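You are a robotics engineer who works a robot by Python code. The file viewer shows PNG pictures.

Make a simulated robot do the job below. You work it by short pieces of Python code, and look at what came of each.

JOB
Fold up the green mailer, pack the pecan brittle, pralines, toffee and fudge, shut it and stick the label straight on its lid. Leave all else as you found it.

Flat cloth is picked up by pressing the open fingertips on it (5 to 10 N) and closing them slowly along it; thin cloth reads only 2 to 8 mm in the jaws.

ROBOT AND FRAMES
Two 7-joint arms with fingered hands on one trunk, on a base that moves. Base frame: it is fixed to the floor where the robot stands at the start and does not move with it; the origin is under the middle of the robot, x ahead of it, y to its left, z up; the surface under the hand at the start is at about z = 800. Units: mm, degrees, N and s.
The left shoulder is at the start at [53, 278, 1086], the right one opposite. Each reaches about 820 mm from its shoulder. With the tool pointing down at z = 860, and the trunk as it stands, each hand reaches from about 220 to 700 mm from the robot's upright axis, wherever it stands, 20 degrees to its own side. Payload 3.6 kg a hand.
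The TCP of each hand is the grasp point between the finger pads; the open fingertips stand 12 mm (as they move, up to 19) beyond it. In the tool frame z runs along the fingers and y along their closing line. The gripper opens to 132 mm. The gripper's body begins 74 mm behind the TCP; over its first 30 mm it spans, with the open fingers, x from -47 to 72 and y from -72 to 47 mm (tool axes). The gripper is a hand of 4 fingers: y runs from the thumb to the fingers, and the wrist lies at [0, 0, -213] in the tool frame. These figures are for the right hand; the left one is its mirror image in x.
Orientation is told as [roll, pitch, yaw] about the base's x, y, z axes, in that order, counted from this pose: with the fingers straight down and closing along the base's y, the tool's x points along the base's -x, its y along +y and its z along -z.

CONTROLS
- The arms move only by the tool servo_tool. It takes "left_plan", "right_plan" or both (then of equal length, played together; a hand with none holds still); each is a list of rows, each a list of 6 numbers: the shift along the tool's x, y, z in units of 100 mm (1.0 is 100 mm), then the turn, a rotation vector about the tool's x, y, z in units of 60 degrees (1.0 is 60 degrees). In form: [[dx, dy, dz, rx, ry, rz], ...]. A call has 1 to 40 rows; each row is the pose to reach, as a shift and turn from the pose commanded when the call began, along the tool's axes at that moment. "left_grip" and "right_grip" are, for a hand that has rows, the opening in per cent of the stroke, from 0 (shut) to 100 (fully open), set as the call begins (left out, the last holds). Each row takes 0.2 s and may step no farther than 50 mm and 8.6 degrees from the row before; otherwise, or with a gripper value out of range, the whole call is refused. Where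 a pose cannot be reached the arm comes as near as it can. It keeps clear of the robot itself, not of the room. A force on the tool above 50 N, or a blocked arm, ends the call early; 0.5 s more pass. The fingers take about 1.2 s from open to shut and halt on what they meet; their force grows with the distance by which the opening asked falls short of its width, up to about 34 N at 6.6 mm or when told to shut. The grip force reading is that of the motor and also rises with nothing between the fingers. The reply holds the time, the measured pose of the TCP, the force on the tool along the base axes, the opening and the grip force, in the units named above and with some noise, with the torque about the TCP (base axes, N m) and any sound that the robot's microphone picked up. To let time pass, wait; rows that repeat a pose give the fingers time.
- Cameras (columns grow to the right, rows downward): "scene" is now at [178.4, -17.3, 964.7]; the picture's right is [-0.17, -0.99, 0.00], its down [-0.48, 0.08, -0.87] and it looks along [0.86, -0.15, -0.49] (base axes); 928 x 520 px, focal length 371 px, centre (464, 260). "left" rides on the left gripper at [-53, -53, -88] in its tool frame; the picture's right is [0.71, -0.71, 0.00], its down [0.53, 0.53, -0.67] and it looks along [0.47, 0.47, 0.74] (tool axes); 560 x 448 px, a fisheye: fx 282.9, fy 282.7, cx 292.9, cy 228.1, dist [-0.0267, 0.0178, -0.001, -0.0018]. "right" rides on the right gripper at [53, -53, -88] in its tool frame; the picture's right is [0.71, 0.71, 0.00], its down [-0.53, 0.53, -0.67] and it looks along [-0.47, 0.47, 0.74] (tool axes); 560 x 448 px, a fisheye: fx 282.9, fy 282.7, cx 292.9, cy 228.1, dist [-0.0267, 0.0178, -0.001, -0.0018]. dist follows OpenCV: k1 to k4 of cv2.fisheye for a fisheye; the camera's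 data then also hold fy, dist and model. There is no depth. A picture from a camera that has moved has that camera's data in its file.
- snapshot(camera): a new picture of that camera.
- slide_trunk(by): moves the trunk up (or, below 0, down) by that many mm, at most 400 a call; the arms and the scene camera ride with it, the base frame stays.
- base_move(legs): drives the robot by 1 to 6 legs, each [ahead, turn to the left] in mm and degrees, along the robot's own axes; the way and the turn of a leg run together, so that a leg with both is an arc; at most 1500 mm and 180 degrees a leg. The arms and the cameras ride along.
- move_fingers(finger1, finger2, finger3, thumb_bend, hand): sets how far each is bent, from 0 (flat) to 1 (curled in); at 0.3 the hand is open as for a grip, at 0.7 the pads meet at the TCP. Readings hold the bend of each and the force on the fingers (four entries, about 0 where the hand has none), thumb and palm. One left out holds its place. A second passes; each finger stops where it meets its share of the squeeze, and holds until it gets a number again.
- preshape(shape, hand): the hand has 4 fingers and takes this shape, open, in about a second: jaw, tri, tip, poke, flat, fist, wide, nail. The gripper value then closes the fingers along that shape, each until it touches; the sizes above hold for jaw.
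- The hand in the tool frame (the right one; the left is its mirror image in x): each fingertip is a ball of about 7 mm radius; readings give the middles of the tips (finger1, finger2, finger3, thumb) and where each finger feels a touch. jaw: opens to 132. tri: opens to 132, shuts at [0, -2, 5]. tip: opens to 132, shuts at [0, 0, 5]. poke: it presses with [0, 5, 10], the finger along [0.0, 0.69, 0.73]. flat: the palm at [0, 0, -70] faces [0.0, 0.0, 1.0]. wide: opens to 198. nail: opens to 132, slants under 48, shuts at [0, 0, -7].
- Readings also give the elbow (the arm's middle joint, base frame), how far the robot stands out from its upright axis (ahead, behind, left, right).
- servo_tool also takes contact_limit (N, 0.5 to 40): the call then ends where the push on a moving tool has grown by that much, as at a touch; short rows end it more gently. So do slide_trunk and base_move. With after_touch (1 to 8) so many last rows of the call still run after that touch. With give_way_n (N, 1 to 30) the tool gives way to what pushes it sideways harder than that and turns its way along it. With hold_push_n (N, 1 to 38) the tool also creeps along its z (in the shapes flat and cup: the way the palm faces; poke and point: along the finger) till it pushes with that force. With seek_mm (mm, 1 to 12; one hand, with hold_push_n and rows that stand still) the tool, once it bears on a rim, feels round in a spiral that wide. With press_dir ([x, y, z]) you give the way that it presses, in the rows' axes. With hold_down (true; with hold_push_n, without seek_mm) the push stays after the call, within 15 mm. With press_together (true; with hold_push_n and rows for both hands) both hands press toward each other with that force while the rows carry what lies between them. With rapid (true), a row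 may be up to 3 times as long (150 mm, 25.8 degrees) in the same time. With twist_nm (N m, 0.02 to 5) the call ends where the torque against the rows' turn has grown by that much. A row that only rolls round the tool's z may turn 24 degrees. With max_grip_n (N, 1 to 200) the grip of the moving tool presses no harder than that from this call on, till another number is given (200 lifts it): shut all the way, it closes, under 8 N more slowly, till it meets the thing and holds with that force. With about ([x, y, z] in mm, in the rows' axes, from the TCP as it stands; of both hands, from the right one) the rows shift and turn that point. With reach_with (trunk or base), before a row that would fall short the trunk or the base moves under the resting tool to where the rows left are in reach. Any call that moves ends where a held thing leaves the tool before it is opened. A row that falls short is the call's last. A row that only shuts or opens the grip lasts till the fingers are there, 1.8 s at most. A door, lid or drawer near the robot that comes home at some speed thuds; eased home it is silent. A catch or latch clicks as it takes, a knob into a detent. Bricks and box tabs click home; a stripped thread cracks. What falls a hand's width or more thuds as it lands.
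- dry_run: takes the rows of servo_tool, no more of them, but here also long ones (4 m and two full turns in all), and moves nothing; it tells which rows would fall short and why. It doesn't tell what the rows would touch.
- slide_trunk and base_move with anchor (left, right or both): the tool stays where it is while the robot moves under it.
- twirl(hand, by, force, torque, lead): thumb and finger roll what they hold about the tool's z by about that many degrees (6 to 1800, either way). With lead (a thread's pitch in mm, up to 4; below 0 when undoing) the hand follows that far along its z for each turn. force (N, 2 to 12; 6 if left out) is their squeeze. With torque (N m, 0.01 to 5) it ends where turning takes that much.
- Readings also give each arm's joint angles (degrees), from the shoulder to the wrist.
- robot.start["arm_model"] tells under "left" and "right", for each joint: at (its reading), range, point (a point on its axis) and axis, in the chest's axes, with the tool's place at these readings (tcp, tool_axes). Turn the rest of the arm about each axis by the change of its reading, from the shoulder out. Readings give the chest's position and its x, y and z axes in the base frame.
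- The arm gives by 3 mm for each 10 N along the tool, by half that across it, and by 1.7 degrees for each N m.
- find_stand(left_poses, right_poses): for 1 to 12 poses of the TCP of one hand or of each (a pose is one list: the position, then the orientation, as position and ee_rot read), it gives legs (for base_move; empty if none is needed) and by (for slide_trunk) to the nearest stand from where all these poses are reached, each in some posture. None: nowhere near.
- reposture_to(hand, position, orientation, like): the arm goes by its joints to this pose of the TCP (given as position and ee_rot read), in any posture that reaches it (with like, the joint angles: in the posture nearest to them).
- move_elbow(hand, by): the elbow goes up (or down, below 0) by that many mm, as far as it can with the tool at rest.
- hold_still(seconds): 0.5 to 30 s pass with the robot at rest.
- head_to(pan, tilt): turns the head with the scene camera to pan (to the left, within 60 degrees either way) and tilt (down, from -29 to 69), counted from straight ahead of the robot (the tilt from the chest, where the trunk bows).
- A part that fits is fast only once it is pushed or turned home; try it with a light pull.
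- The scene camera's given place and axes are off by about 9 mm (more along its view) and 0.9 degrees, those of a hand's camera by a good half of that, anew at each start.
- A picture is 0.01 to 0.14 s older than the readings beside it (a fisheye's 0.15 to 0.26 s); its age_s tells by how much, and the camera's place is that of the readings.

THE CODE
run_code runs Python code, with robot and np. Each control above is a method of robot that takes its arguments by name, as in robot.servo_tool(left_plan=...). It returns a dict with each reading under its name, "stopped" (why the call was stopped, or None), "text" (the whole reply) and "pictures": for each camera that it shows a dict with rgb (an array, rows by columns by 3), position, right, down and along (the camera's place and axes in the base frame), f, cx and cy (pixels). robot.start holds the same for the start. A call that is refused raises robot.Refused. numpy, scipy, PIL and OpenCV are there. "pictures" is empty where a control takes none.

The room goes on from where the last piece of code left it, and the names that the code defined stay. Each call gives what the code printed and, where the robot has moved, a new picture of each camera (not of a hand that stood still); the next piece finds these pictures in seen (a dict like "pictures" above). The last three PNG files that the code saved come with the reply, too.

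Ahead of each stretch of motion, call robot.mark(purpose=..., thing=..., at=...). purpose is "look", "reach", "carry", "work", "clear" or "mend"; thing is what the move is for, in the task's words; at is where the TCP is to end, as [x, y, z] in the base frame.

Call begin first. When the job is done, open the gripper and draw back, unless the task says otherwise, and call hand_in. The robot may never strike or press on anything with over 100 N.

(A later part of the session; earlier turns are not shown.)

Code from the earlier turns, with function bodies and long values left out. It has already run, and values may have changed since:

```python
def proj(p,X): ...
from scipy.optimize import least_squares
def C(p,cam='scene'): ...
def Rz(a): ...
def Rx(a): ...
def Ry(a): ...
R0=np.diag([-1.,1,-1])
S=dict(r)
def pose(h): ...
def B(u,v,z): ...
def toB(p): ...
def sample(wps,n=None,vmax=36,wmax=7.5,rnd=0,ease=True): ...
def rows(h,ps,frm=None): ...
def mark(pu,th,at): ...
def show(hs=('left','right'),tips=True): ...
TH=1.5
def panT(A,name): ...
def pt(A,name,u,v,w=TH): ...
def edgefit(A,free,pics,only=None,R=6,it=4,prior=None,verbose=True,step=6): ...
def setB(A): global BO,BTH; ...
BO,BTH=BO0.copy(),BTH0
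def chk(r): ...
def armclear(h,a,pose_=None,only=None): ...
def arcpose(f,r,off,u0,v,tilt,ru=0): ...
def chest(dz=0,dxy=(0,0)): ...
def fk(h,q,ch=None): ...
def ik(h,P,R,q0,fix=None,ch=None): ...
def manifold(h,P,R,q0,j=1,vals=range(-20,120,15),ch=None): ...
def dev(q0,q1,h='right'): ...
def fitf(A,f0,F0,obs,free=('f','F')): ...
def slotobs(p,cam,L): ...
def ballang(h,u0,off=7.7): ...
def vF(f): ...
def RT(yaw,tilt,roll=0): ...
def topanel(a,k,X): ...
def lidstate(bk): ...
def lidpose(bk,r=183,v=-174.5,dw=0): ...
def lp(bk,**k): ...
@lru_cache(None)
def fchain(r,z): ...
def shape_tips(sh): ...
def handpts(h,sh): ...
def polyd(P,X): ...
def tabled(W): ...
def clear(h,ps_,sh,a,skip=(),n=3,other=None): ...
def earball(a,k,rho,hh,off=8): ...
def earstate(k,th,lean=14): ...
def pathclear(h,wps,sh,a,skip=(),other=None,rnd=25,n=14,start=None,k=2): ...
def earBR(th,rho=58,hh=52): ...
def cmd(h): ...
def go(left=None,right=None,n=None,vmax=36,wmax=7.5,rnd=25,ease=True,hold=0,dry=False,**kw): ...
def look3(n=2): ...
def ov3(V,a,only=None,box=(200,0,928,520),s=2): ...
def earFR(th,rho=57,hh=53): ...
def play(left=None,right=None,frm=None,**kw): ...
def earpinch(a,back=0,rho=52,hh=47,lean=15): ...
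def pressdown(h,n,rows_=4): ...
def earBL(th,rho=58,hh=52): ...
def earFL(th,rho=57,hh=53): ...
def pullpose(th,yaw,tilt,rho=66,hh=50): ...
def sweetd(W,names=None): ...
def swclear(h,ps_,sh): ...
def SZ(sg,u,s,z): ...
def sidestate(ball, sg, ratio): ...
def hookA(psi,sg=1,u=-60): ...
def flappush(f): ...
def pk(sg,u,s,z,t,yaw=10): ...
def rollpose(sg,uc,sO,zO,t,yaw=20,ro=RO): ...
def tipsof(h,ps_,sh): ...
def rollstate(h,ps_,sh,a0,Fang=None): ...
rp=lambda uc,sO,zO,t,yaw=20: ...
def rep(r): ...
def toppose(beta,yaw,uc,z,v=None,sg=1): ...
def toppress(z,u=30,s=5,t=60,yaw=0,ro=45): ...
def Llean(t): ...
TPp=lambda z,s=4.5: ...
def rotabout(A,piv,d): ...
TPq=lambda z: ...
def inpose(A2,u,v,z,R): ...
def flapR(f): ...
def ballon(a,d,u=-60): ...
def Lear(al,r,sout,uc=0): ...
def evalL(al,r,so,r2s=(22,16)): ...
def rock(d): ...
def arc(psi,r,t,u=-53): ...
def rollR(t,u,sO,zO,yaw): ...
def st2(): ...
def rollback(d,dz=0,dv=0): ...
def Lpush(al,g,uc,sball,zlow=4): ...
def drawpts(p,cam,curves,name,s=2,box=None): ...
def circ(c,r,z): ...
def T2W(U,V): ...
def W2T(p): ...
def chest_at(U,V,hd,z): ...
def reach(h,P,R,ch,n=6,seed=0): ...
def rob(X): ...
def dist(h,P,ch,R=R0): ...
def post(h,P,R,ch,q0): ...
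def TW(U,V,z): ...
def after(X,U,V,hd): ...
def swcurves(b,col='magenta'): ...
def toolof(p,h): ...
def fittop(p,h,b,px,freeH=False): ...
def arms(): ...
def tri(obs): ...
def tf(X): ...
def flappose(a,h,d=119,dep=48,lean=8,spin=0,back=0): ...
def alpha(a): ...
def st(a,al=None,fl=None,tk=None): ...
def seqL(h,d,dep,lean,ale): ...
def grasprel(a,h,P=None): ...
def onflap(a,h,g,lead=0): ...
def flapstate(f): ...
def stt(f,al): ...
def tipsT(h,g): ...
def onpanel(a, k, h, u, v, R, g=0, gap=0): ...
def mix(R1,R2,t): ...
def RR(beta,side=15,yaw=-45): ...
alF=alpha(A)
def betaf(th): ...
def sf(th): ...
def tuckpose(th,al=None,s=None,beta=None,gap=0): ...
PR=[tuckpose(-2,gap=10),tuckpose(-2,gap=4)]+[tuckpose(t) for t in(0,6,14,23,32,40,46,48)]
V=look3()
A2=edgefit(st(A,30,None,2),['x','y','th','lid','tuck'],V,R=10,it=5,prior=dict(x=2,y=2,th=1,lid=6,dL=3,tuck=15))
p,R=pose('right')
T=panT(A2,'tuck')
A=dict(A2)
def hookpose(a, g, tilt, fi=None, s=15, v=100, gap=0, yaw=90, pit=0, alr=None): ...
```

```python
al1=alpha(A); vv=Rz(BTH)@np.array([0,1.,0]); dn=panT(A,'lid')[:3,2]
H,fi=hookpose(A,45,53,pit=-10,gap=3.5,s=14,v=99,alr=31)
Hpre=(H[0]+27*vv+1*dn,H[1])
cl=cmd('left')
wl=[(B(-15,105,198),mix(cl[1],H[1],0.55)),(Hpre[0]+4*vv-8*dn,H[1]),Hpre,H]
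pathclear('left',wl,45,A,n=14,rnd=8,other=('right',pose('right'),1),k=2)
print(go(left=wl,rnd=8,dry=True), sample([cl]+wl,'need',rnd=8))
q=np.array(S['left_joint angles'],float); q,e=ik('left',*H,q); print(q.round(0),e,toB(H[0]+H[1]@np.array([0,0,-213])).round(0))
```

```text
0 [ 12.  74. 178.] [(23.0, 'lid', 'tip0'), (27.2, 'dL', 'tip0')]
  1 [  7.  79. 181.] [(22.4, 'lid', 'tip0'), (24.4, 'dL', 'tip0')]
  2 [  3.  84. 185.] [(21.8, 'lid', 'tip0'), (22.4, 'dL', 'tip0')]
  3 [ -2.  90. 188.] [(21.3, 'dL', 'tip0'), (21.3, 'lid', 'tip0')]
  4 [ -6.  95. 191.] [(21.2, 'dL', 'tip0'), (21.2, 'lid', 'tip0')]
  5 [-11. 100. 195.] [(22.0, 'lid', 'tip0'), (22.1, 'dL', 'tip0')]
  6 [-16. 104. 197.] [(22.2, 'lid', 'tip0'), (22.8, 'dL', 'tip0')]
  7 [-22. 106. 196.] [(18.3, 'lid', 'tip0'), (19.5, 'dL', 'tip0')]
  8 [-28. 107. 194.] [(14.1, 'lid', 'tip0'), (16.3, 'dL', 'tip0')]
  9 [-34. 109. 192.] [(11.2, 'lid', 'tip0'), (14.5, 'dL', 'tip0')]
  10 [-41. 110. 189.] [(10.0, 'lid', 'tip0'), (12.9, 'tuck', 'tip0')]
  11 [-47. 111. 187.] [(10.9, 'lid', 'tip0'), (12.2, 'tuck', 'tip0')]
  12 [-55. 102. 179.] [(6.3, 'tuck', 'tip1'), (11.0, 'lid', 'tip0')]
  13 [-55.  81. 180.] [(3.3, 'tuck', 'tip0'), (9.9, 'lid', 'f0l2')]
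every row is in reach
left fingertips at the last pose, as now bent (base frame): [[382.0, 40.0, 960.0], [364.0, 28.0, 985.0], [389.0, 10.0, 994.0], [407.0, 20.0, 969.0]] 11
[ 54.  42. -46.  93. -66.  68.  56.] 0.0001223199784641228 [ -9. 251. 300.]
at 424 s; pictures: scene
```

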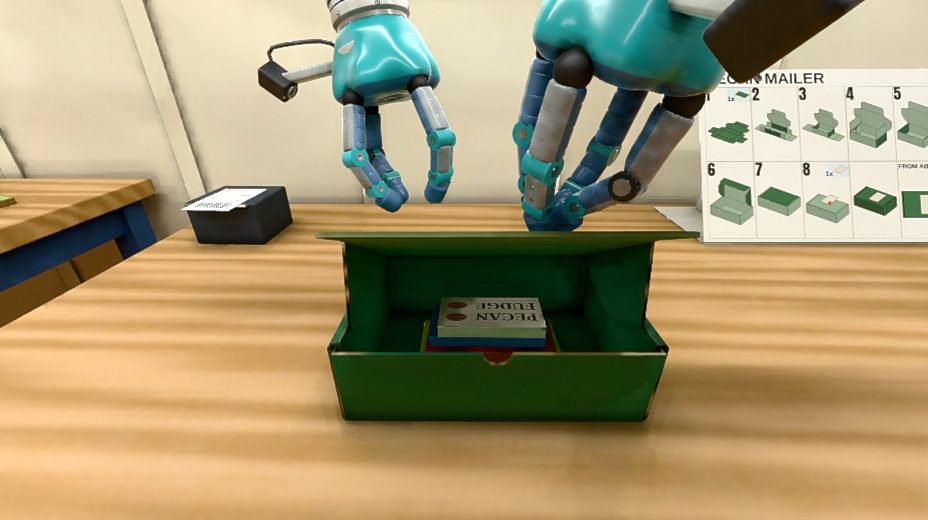

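```python
HK=dict(g=58,tilt=57,pit=-4,alr=31)
H,fi=hookpose(A,gap=5,s=14,v=99,**HK)
Hpre=(H[0]+27*vv,H[1])
wl=[(B(-12,105,205),mix(cl[1],H[1],0.55)),(Hpre[0]+5*vv-10*dn,H[1]),Hpre]
pathclear('left',wl+[H],58,A,n=12,rnd=8,other=('right',pose('right'),1),k=2)
print(go(left=wl+[H],rnd=8,dry=True),fi)
mark('reach','lid of the green mailer',H[0])
chk(go(left=wl,rnd=8,left_grip=58))
show()
V=look3()
A2=edgefit(A,['x','y','th','lid','tuck'],V,R=6,prior=dict(x=2,y=2,th=1,lid=4,tuck=5))
print(alpha(A2))
ov3(V,A2,box=(200,100,728,440),s=2)
p,R=pose('left'); T=panT(A2,'tuck'); print([((p+R@np.array(t)-T[:3,3])@T[:3,:3]-[313,0,0]).round(1) for t in S['left_fingertips']])
```

```text
0 [ 12.  75. 179.] [(20.4, 'lid', 'tip0'), (22.0, 'dL', 'tip0')]
  1 [  7.  81. 185.] [(20.4, 'lid', 'tip0'), (20.6, 'dL', 'tip0')]
  2 [  2.  87. 190.] [(20.7, 'dL', 'tip0'), (20.7, 'lid', 'tip0')]
  3 [ -3.  93. 195.] [(21.9, 'lid', 'tip0'), (22.0, 'dL', 'tip0')]
  4 [ -8.  99. 200.] [(24.1, 'lid', 'tip0'), (24.8, 'dL', 'tip0')]
  5 [-13. 105. 204.] [(25.6, 'lid', 'tip0'), (26.9, 'dL', 'tip0')]
  6 [-19. 106. 202.] [(21.1, 'lid', 'tip0'), (23.1, 'dL', 'tip0')]
  7 [-26. 107. 200.] [(16.6, 'lid', 'tip0'), (19.5, 'dL', 'tip0')]
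  8 [-32. 109. 198.] [(13.4, 'lid', 'tip0'), (16.4, 'tuck', 'tip0')]
  9 [-39. 110. 195.] [(12.2, 'lid', 'tip0'), (14.0, 'tuck', 'tip0')]
  10 [-48. 104. 186.] [(10.2, 'tuck', 'tip0'), (12.0, 'lid', 'tip0')]
  11 [-49.  79. 185.] [(4.6, 'tuck', 'f0l2'), (10.3, 'lid', 'f0l1')]
every row is in reach
left fingertips at the last pose, as now bent (base frame): [[385.0, 35.0, 965.0], [371.0, 24.0, 992.0], [397.0, 7.0, 999.0], [411.0, 16.0, 972.0]] 0
t 426.2 stopped None
left B [-48.2 107.2 184.3] eulB [ 43.4  48.5 125. ] F_B [0.6 0.6 0.2] T [-0.02 -0.   -0.03] open 76.2 gf 0.1 ff [0.0, 0.0, 0.0, 0.0, 0.0, 0.0]
   tipsB [[-66.3, 127.6, 149.0], [-89.8, 102.9, 202.3], [-32.8, 79.2, 215.9], [-9.6, 102.9, 161.7]] j [54.0, 45.4, -47.1, 89.2, -56.4, 69.2, 52.1]
right B [-87.9 -28.8 189.9] eulB [ 17.1   1.2 -43.5] F_B [0.9 0.1 1.6] T [-0.03  0.03  0.  ] open 0.0 gf 20.1 ff [0.0, 0.1, 0.1, 0.1, 0.0, 0.0]
   tipsB [[-91.2, -23.7, 183.3], [-83.5, -24.7, 185.2], [-82.4, -32.4, 185.4], [-89.6, -30.3, 183.2]] j [93.8, 44.8, -81.5, 117.2, 84.2, -67.6, 48.4]
{'x': 423.3, 'y': -62.7, 'th': -12.2, 'lid': 66.1, 'tuck': 0.6} n {'Bk': 30, 'F': 154, 'IL': 4, 'IR': 8, 'SL': 46, 'SR': 43, 'TL': 16, 'TR': 17, 'base': 88, 'dL': 23, 'dR': 41, 'eBL': 2, 'eBR': 2, 'eFL': 29, 'eFR': 32, 'lid': 73, 'tuck': 51} med 0.61
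28.63404363921218
[array([ 12.7, 127.8,  11.1]), array([ 58.5, 103. , -24.9]), array([ 14.6,  79.3, -63.7]), array([-31.4, 103. , -26.7])]
at 426 s; pictures: scene, left, a.png, b.png
```

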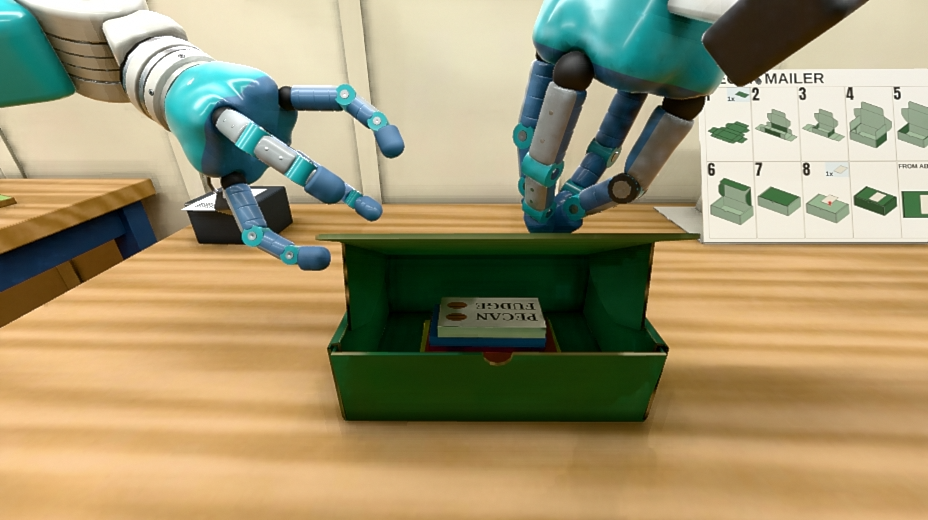

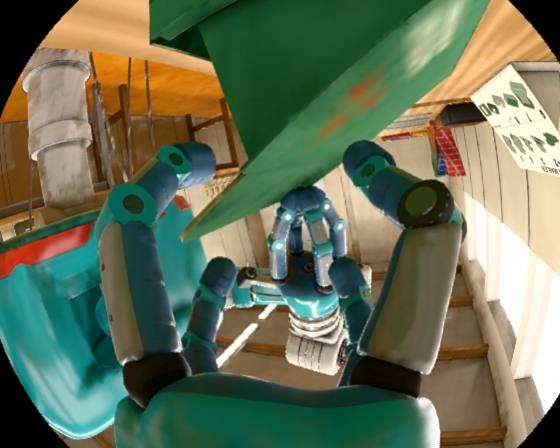

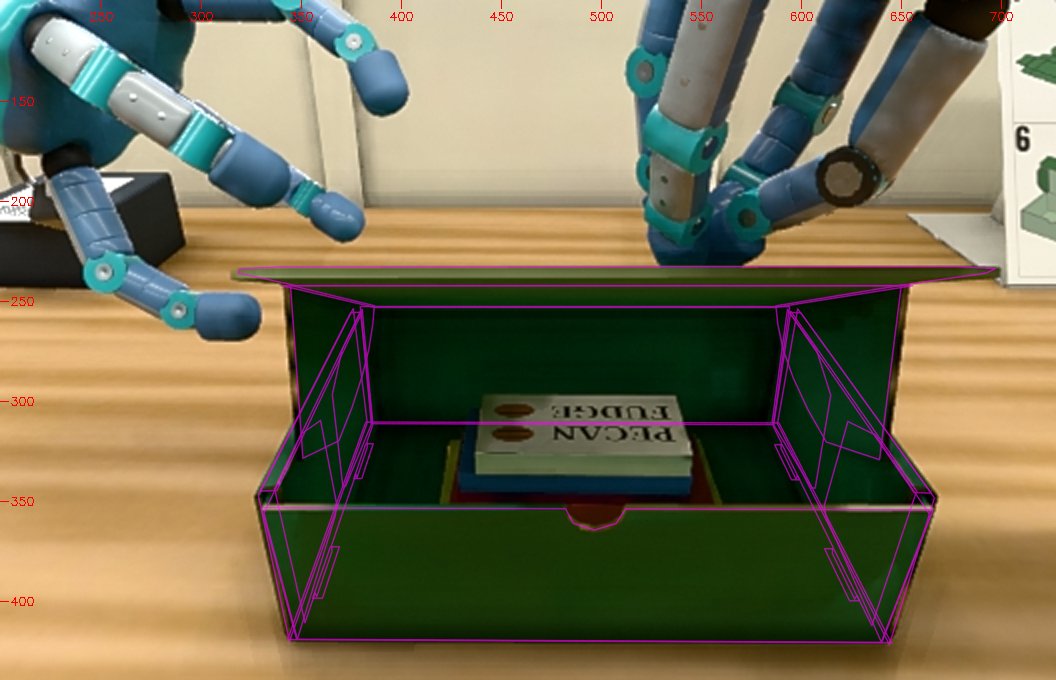

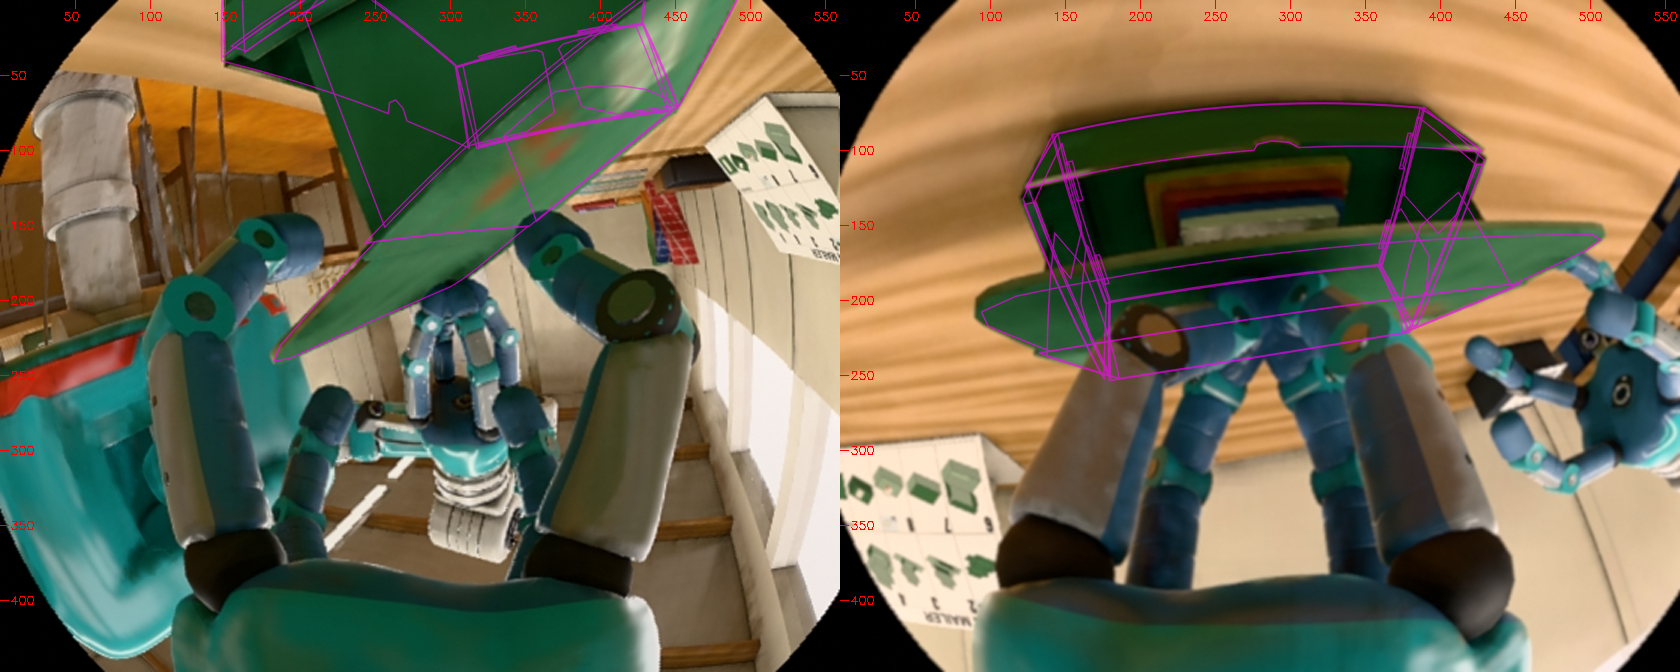

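```python
A=dict(A2,tuck=2); A['lid']=180-A['Bk']-28.9; setB(A); al1=alpha(A)
def rpose(al,th,s,beta,gap=0): return onpanel(st(A,al,None,th),'tuck','right',313+s,-25,RR(beta,13),1,gap)
cr=cmd('right'); cl=cmd('left')
r0=rpose(al1,2,48.4,11); print('model-cmd',(Rz(-BTH)@(r0[0]-cr[0])).round(1))
def lpose(al,th,s,v=99,gap=0): return hookpose(st(A,al,None,th),gap=gap,s=s,v=v,**HK)[0]
PL=[lpose(al1,2,13,122,6),lpose(al1,2,12,110,6),lpose(al1,2,11.5,100,4),lpose(al1,2,11.5,98,0)]
off=cr[0]-r0[0]
PR=[(lambda P,w:(P[0]+w*off,P[1]))(rpose(al1,2,s,11),w) for s,w in((51,1),(56,1),(60,1),(61.5,0.9))]
ths=[6,13,21,30,39,48,56,61,62]
for th in ths:
    f=(th-2)/60; al=al1+3.1*f
    PL.append(lpose(al,th,11.5+6.5*f,98)); P=rpose(al,th,61.5-6.5*f,11+9*f); PR.append((P[0]+0.9*(1-f)*off,P[1]))
a=st(A,32,None,62)
print(clear('left',PL[-1],58,a,skip=[('tip0','tuck')],n=4,other=('right',PR[-1],1)))
print(robot.dry_run(left_plan=rows('left',PL,cl),right_plan=rows('right',PR,cr))['text'])
print([toB(p[0]).round(0).tolist() for p in PL]); print([toB(p[0]).round(0).tolist() for p in PR])
```

```text
model-cmd [-0.5  0.1  0.4]
[(-0.5, 'tuck', 'f0l2'), (6.6, 'dL', 'f0l2'), (9.6, 'lid', 'f0l1'), (56.7, 'IL', 'f0l2')]
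every row is in reach
left fingertips at the last pose, as now bent (base frame): [[388.0, 44.0, 945.0], [361.0, 24.0, 999.0], [411.0, -12.0, 1012.0], [439.0, 8.0, 958.0]]
right fingertips at the last pose, as now bent (base frame): [[319.0, -62.0, 939.0], [326.0, -64.0, 942.0], [326.0, -73.0, 942.0], [319.0, -69.0, 939.0]]
[[-49.0, 102.0, 183.0], [-48.0, 90.0, 182.0], [-47.0, 80.0, 184.0], [-45.0, 78.0, 187.0], [-45.0, 78.0, 187.0], [-45.0, 78.0, 187.0], [-44.0, 78.0, 186.0], [-44.0, 78.0, 185.0], [-43.0, 78.0, 184.0], [-41.0, 78.0, 183.0], [-40.0, 78.0, 181.0], [-39.0, 78.0, 181.0], [-38.0, 78.0, 181.0]]
[[-90.0, -26.0, 191.0], [-94.0, -26.0, 193.0], [-98.0, -26.0, 195.0], [-99.0, -26.0, 196.0], [-101.0, -26.0, 193.0], [-104.0, -26.0, 187.0], [-106.0, -26.0, 180.0], [-107.0, -26.0, 171.0], [-106.0, -26.0, 163.0], [-104.0, -26.0, 155.0], [-102.0, -26.0, 150.0], [-100.0, -26.0, 146.0], [-99.0, -26.0, 146.0]]
at 426 s; pictures: scene
```

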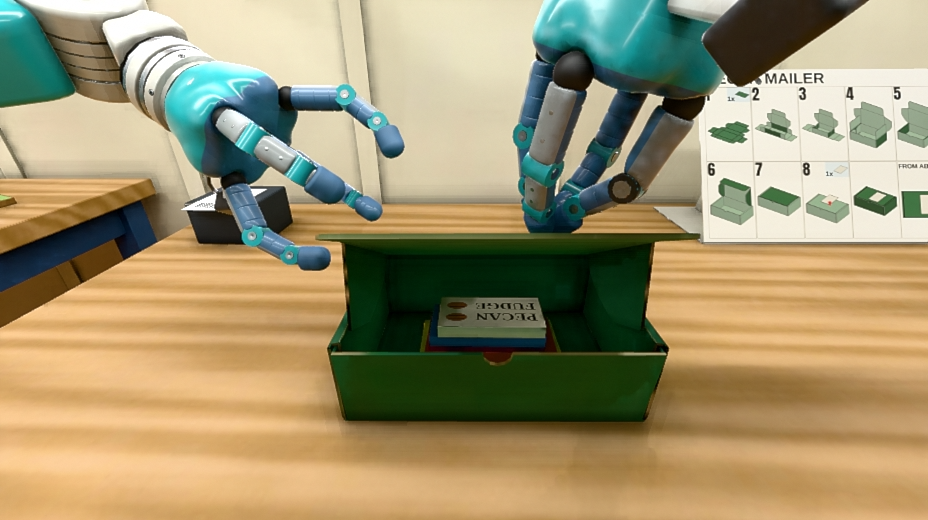

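```python
mark('work','tuck flap of the lid',PR[-1][0])
play(left=PL,right=PR,frm={'left':cl,'right':cr})
show()
V=look3()
A2=edgefit(st(A,32,None,60),['x','y','th','lid','tuck'],V,R=8,it=5,prior=dict(x=2,y=2,th=1,lid=4,tuck=12))
print(alpha(A2))
ov3(V,A2,box=(200,100,728,440),s=2)
def ontuck(h,a):
    p,R=pose(h); T=panT(a,'tuck'); print(h,[((p+R@np.array(t)-T[:3,3])@T[:3,:3]-[313,0,0]).round(1).tolist() for t in S[h+'_fingertips']])
ontuck('left',A2); ontuck('right',A2)
```

```text
t 429.2 stopped None
left B [-38.5  75.5 179.5] eulB [ 42.9  48.4 124.7] F_B [ 1.2  0.2 -6. ] T [-0.13 -0.19 -0.01] open 76.7 gf 0.0 ff [6.0, 0.0, 0.0, 0.0, 0.1, 0.0]
   tipsB [[-56.9, 96.6, 142.8], [-80.3, 71.0, 197.3], [-23.3, 47.3, 211.0], [0.1, 71.3, 157.0]] j [56.6, 40.8, -49.2, 85.7, -58.3, 67.7, 52.9]
right B [-102.3  -25.1  147.8] eulB [ 23.   -4.9 -43.6] F_B [-2.2 -1.4  6.1] T [0.01 0.07 0.04] open 0.0 gf 19.8 ff [0.1, 0.0, 0.0, 0.0, 0.0, 0.1]
   tipsB [[-105.4, -19.3, 141.7], [-97.2, -20.9, 143.8], [-96.2, -28.6, 144.2], [-103.0, -26.5, 141.0]] j [90.3, 42.1, -86.7, 124.7, 64.7, -67.8, 61.1]
   | left_touch: [[-42.0, 1.8, 3.4], -, -, -]
{'x': 439.7, 'y': -64.5, 'th': -14.3, 'lid': 66.9, 'tuck': 51.1} n {'Bk': 7, 'F': 37, 'IL': 2, 'IR': 15, 'SL': 15, 'SR': 15, 'TL': 1, 'TR': 7, 'base': 43, 'dL': 11, 'dR': 5, 'eBL': 2, 'eBR': 2, 'eFL': 8, 'eFR': 9, 'lid': 19, 'tuck': 27} med 1.32
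27.87760926566871
left [[26.8, 92.2, -2.5], [26.0, 65.8, -61.5], [-32.5, 44.1, -51.3], [-32.0, 68.9, 7.2]]
right [[68.0, -25.4, -18.9], [59.7, -26.7, -17.6], [58.3, -34.3, -17.5], [65.9, -32.5, -17.2]]
at 429 s; pictures: scene, right, left, a.png, b.png
```

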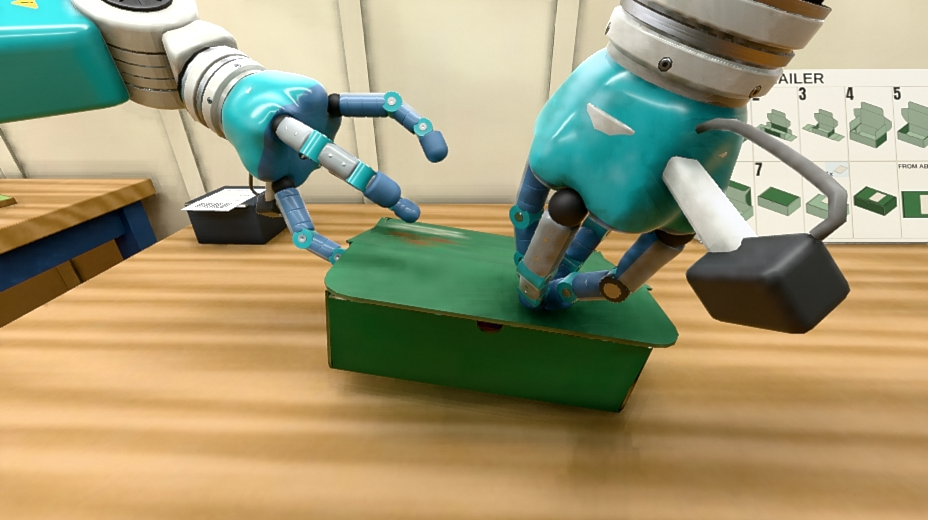

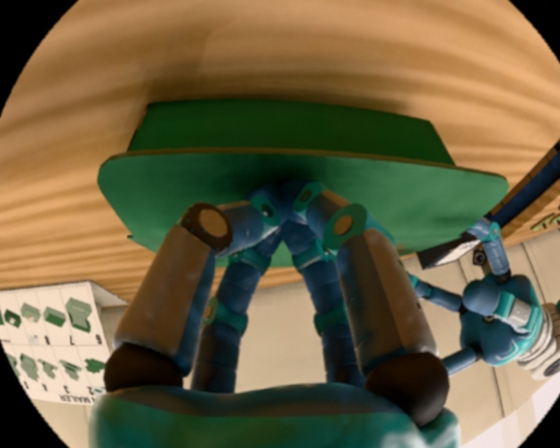

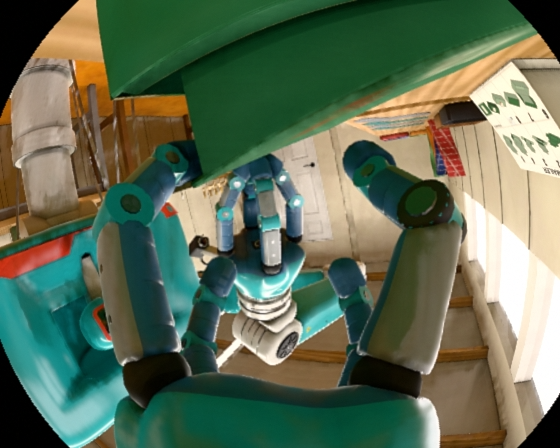

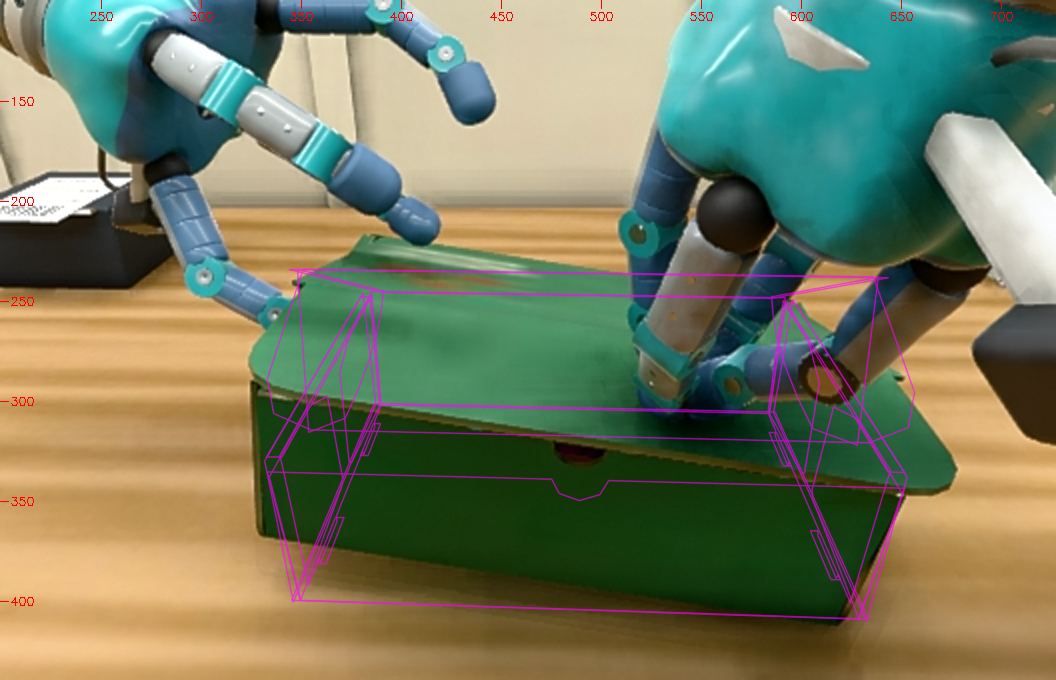

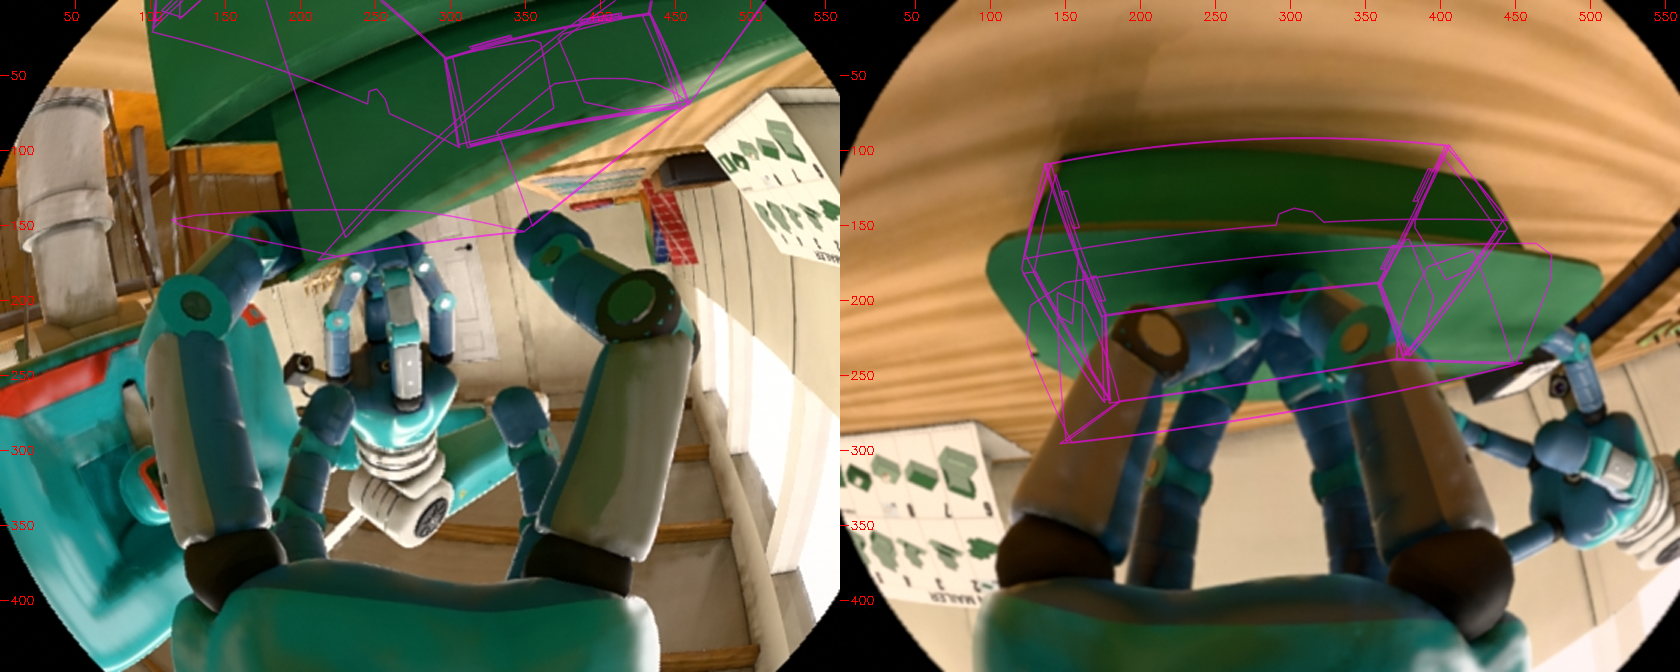

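```python
qS=C(V[0][0],'scene'); qR=C(V[1][0],'right'); qL=C(V[2][0],'left')
ob=[(qS,'F',(-80.3,123.3,0),(330,367)),(qS,'F',(-80.3,-123.3,0),(620,411)),(qS,'F',(-157.5,123.3,0),(328,293)),(qS,'F',(-157.5,-123.3,0),(650,347)),
    (qS,'lid',(313,115.3,0),(346,241)),(qS,'lid',(313,-115.3,0),(651,288)),(qS,'lid',(157.5,115.3,0),(385,217)),(qS,'tuck',(386,0,0),(487,319)),
    (qL,'lid',(313,115.3,0),(200,179)),(qL,'SL',(-80.6,205,0),(112,97))]
keys=['x','y','z','th','roll','pitch','lid','tuck']
def f(x):
    a=dict(A); a.update(zip(keys,x))
    return np.concatenate([(proj(q,pt(a,k,*u))-np.array(p))*(np.array([0.2,1]) if k=='tuck' else 1) for q,k,u,p in ob])
s=least_squares(f,[425,-65,820,-13,9,0,75,40]); print(dict(zip(keys,s.x.round(1))),np.abs(s.fun).round(1))
a=dict(A); a.update(zip(keys,s.x))
A2=edgefit(a,keys,V,R=5,it=4,prior=dict(x=3,y=3,z=3,th=1.5,roll=2,pitch=2,lid=4,tuck=6))
print(alpha(A2))
ov3(V,A2,box=(200,100,728,440),s=2)
ontuck('left',A2); ontuck('right',A2)
print([toB(pt(A2,'base',u,v,0)).round(1) for u in(-80,80) for v in(-127,127)])
```

```text
{'x': np.float64(442.1), 'y': np.float64(-54.3), 'z': np.float64(819.0), 'th': np.float64(-15.3), 'roll': np.float64(8.3), 'pitch': np.float64(0.6), 'lid': np.float64(81.3), 'tuck': np.float64(13.3)} [2.  0.2 3.8 0.1 1.  2.3 1.8 1.3 2.3 1.  3.7 1.3 7.7 0.7 2.7 0.1 0.6 0.4 1.5 1.5]
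{'x': 441.2, 'y': -55.3, 'z': 818.7, 'th': -15.7, 'roll': 8.3, 'pitch': -0.4, 'lid': 79.7, 'tuck': 16.2} n {'Bk': 32, 'F': 148, 'IL': 3, 'IR': 6, 'SL': 38, 'SR': 34, 'TL': 7, 'TR': 6, 'base': 95, 'dL': 37, 'dR': 46, 'eBL': 2, 'eBR': 7, 'eFL': 30, 'eFR': 24, 'lid': 135, 'tuck': 56} med 0.65
15.046654841749387
left [[13.6, 98.1, 6.8], [33.8, 79.3, -51.7], [-25.0, 61.2, -66.4], [-45.3, 78.4, -8.8]]
right [[54.7, -19.4, -10.3], [46.4, -20.2, -12.3], [44.8, -27.7, -13.8], [51.9, -26.5, -10.5]]
[array([ -71.3, -109.6,   -0.1]), array([-56.5, 141.3,  36.4]), array([  88.4, -119.2,    1.1]), array([103.2, 131.7,  37.6])]
at 429 s; pictures: a.png, b.png
```

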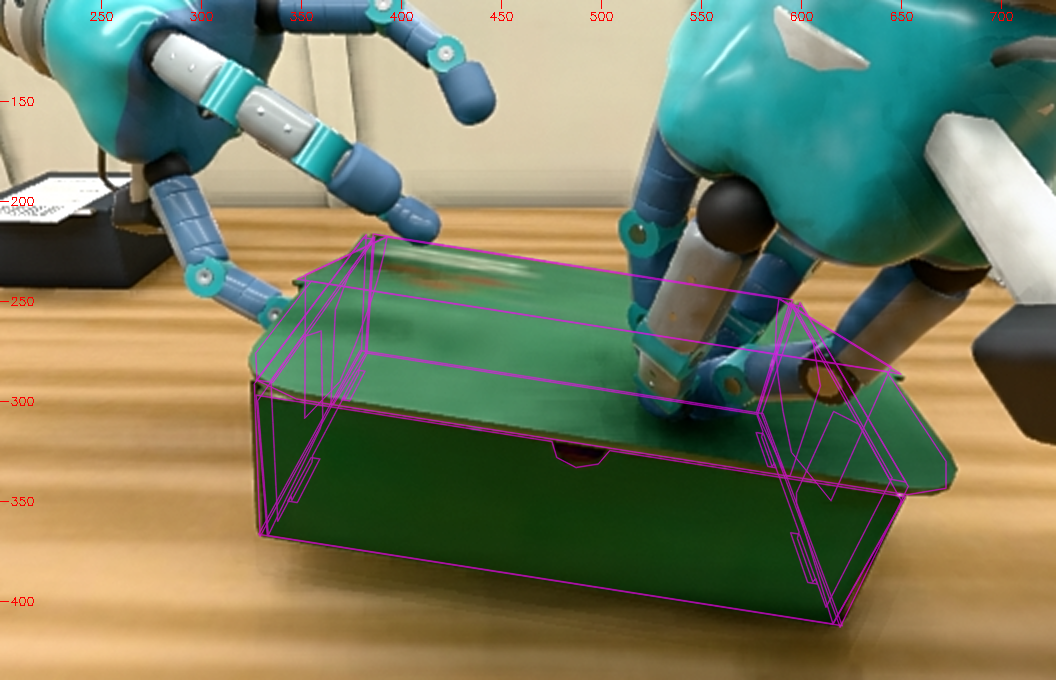

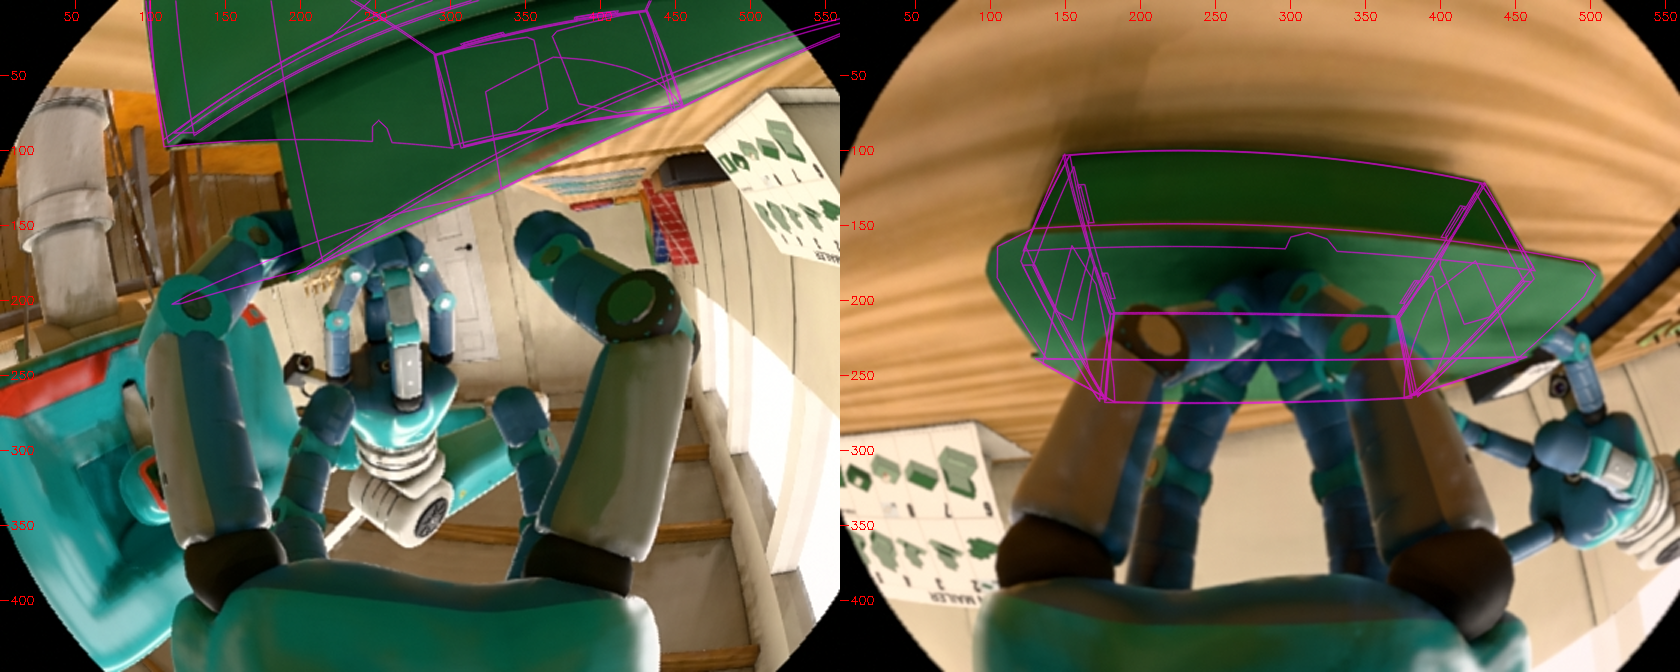

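```python
idx=[11,10,9,8,7,6,5]
PLb=[PL[i] for i in idx]; PRb=[PR[i] for i in idx]
PLb=PLb[:-1]+[(0.5*(PLb[-2][0]+PLb[-1][0]),PLb[-1][1]),PLb[-1]]; PRb=PRb[:-1]+[(0.4*PRb[-2][0]+0.6*PRb[-1][0],PRb[-1][1]),PRb[-1]]
mark('mend','green mailer',PRb[-1][0])
play(left=PLb,right=PRb,frm={'left':PL[-1],'right':PR[-1]})
show()
V=look3()
Atilt=dict(A2)
a=st(A,29,None,12); a.update(x=430,y=-60,th=-13.5)
A2=edgefit(a,['x','y','th','lid','tuck'],V,R=12,it=6,prior=dict(x=10,y=10,th=3,lid=6,tuck=10))
print(alpha(A2))
ov3(V,A2,box=(200,100,728,440),s=2)
ontuck('left',A2); ontuck('right',A2)
```

```text
t 431.3 stopped None
left B [-44.4  76.4 187.2] eulB [ 43.1  48.1 124.7] F_B [-0.1  0.6 -2.6] T [-0.03 -0.04 -0.04] open 76.2 gf 0.0 ff [2.7, 0.0, 0.1, 0.1, 0.0, 0.1]
   tipsB [[-62.5, 96.6, 152.0], [-86.1, 71.9, 205.2], [-29.1, 48.1, 218.6], [-5.9, 72.1, 164.5]] j [56.7, 41.9, -49.0, 88.1, -58.2, 67.2, 54.7]
right B [-104.   -26.8  187.3] eulB [ 17.9  -0.1 -43.3] F_B [-0.1 -1.1  2.3] T [ 0.07  0.01 -0.03] open 0.0 gf 20.1 ff [0.0, 0.0, 0.1, 0.0, 0.1, 0.1]
   tipsB [[-107.1, -21.5, 180.9], [-99.5, -22.6, 182.7], [-98.4, -30.3, 183.0], [-105.6, -28.3, 180.6]] j [94.3, 44.6, -82.4, 121.2, 81.1, -67.8, 53.1]
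   | left_touch: [[-40.7, 0.3, 0.1], -, -, -]
{'x': 427.8, 'y': -63.6, 'th': -15.8, 'lid': 67.6, 'tuck': 9.3} n {'Bk': 31, 'F': 143, 'IL': 2, 'IR': 6, 'SL': 24, 'SR': 43, 'TL': 8, 'TR': 17, 'base': 103, 'dL': 19, 'dR': 50, 'eBL': 1, 'eBR': 3, 'eFL': 17, 'eFR': 25, 'lid': 110, 'tuck': 91} med 1.12
27.206818960045396
left [[21.4, 92.1, 4.3], [58.8, 66.0, -39.6], [7.3, 45.7, -70.2], [-29.8, 71.2, -25.5]]
right [[65.7, -28.6, -11.8], [59.0, -29.2, -15.8], [57.6, -36.8, -16.6], [63.7, -35.3, -12.1]]
at 431 s; pictures: scene, right, left, a.png, b.png
```

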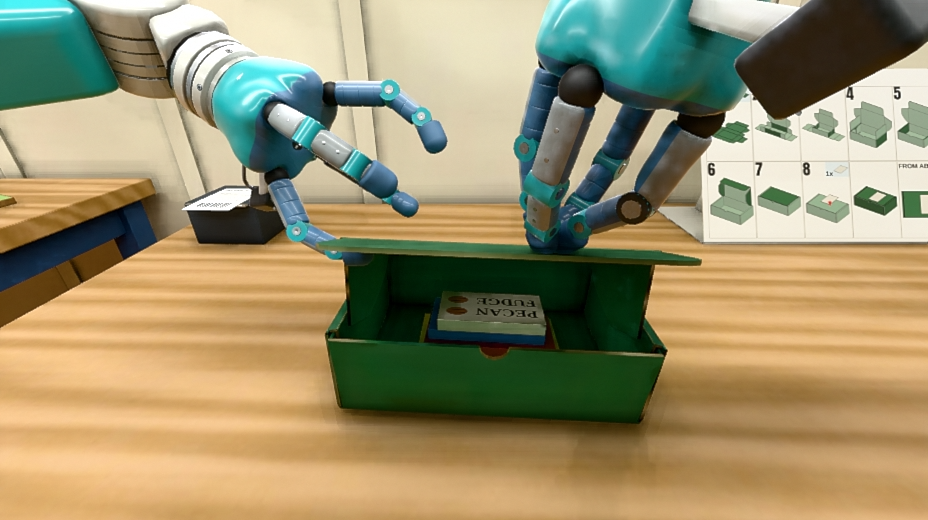

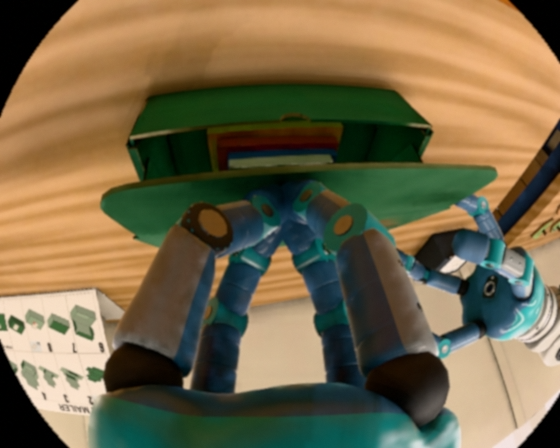

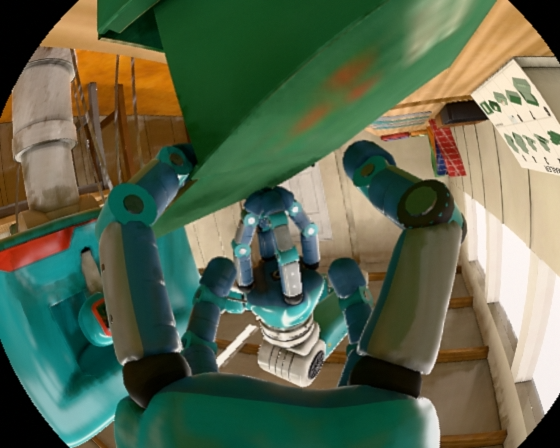

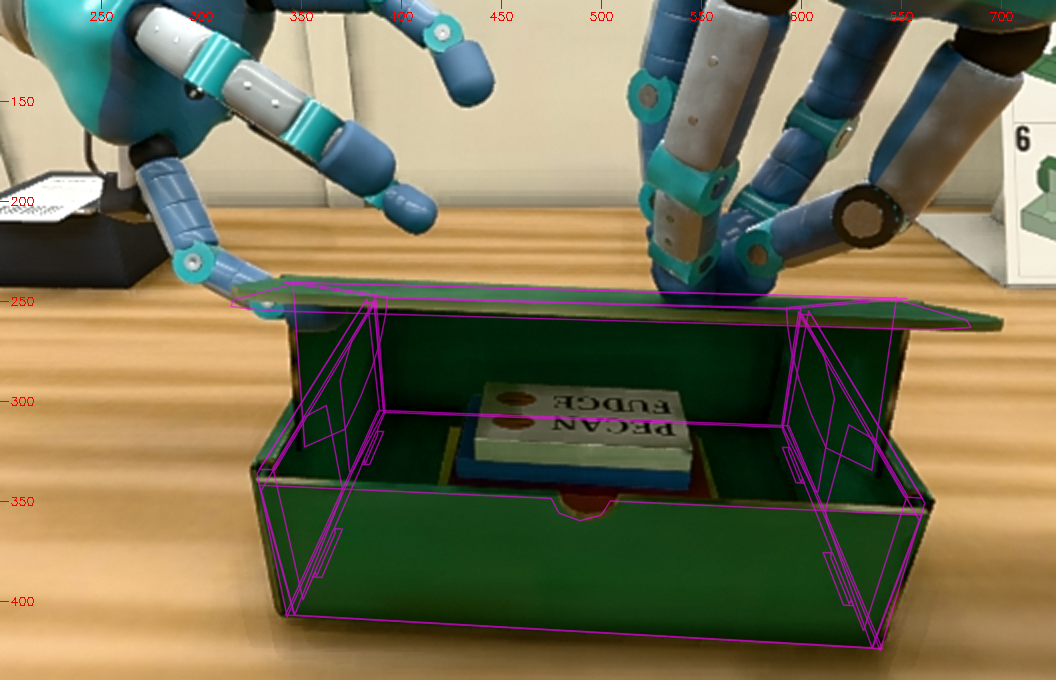

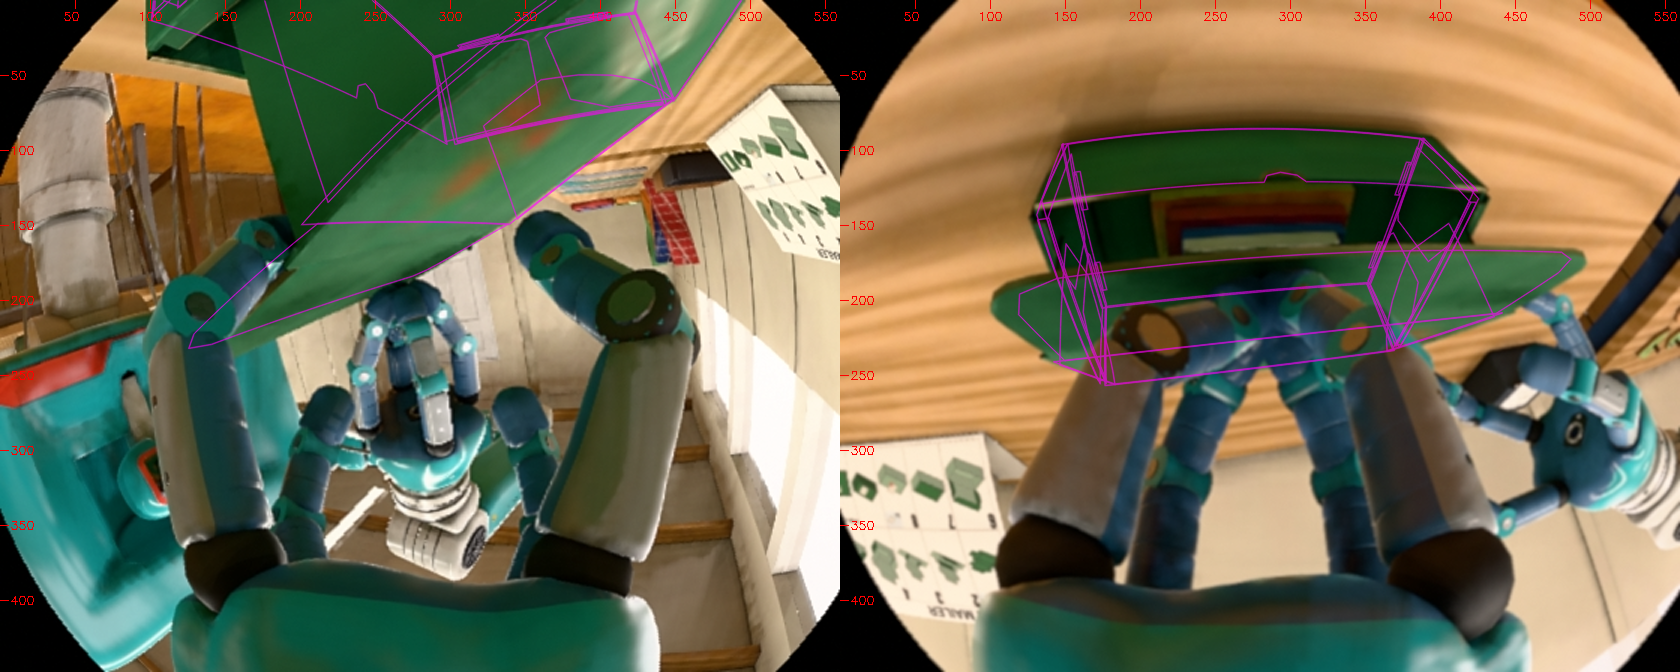

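```python
keys=['x','y','z','th','roll','lid','tuck']
A3=edgefit(dict(A2,roll=1.2,z=802.5,x=425,y=-63,th=-14),keys,V,R=7,it=6,prior=dict(x=6,y=6,z=4,th=3,roll=2,lid=4,tuck=6))
print(alpha(A3))
ov3(V,A3,box=(200,100,728,440),s=2)
ontuck('left',A3); ontuck('right',A3)
print([toB(pt(A3,'base',u,v,0)).round(1) for u in(-80,80) for v in(-127,127)])
```

```text
{'x': 425.9, 'y': -60.5, 'z': 803.6, 'th': -13.9, 'roll': 2.0, 'lid': 68.5, 'tuck': 6.7} n {'Bk': 32, 'F': 156, 'IL': 4, 'IR': 5, 'SL': 45, 'SR': 43, 'TL': 15, 'TR': 18, 'base': 105, 'dL': 34, 'dR': 52, 'eBL': 4, 'eBR': 4, 'eFL': 28, 'eFR': 26, 'lid': 114, 'tuck': 118} med 0.5
26.316876974299447
left [[13.3, 97.0, 7.1], [53.0, 73.5, -36.2], [3.4, 51.8, -68.8], [-36.1, 74.7, -24.7]]
right [[63.2, -21.3, -10.3], [56.6, -22.1, -14.5], [55.5, -29.8, -15.5], [61.5, -28.1, -10.8]]
[array([ -81.7, -121.8,   -0.8]), array([-74.1, 132. ,   8. ]), array([  78.3, -126.5,   -0.8]), array([ 85.9, 127.2,   8. ])]
at 431 s; pictures: a.png, b.png
```

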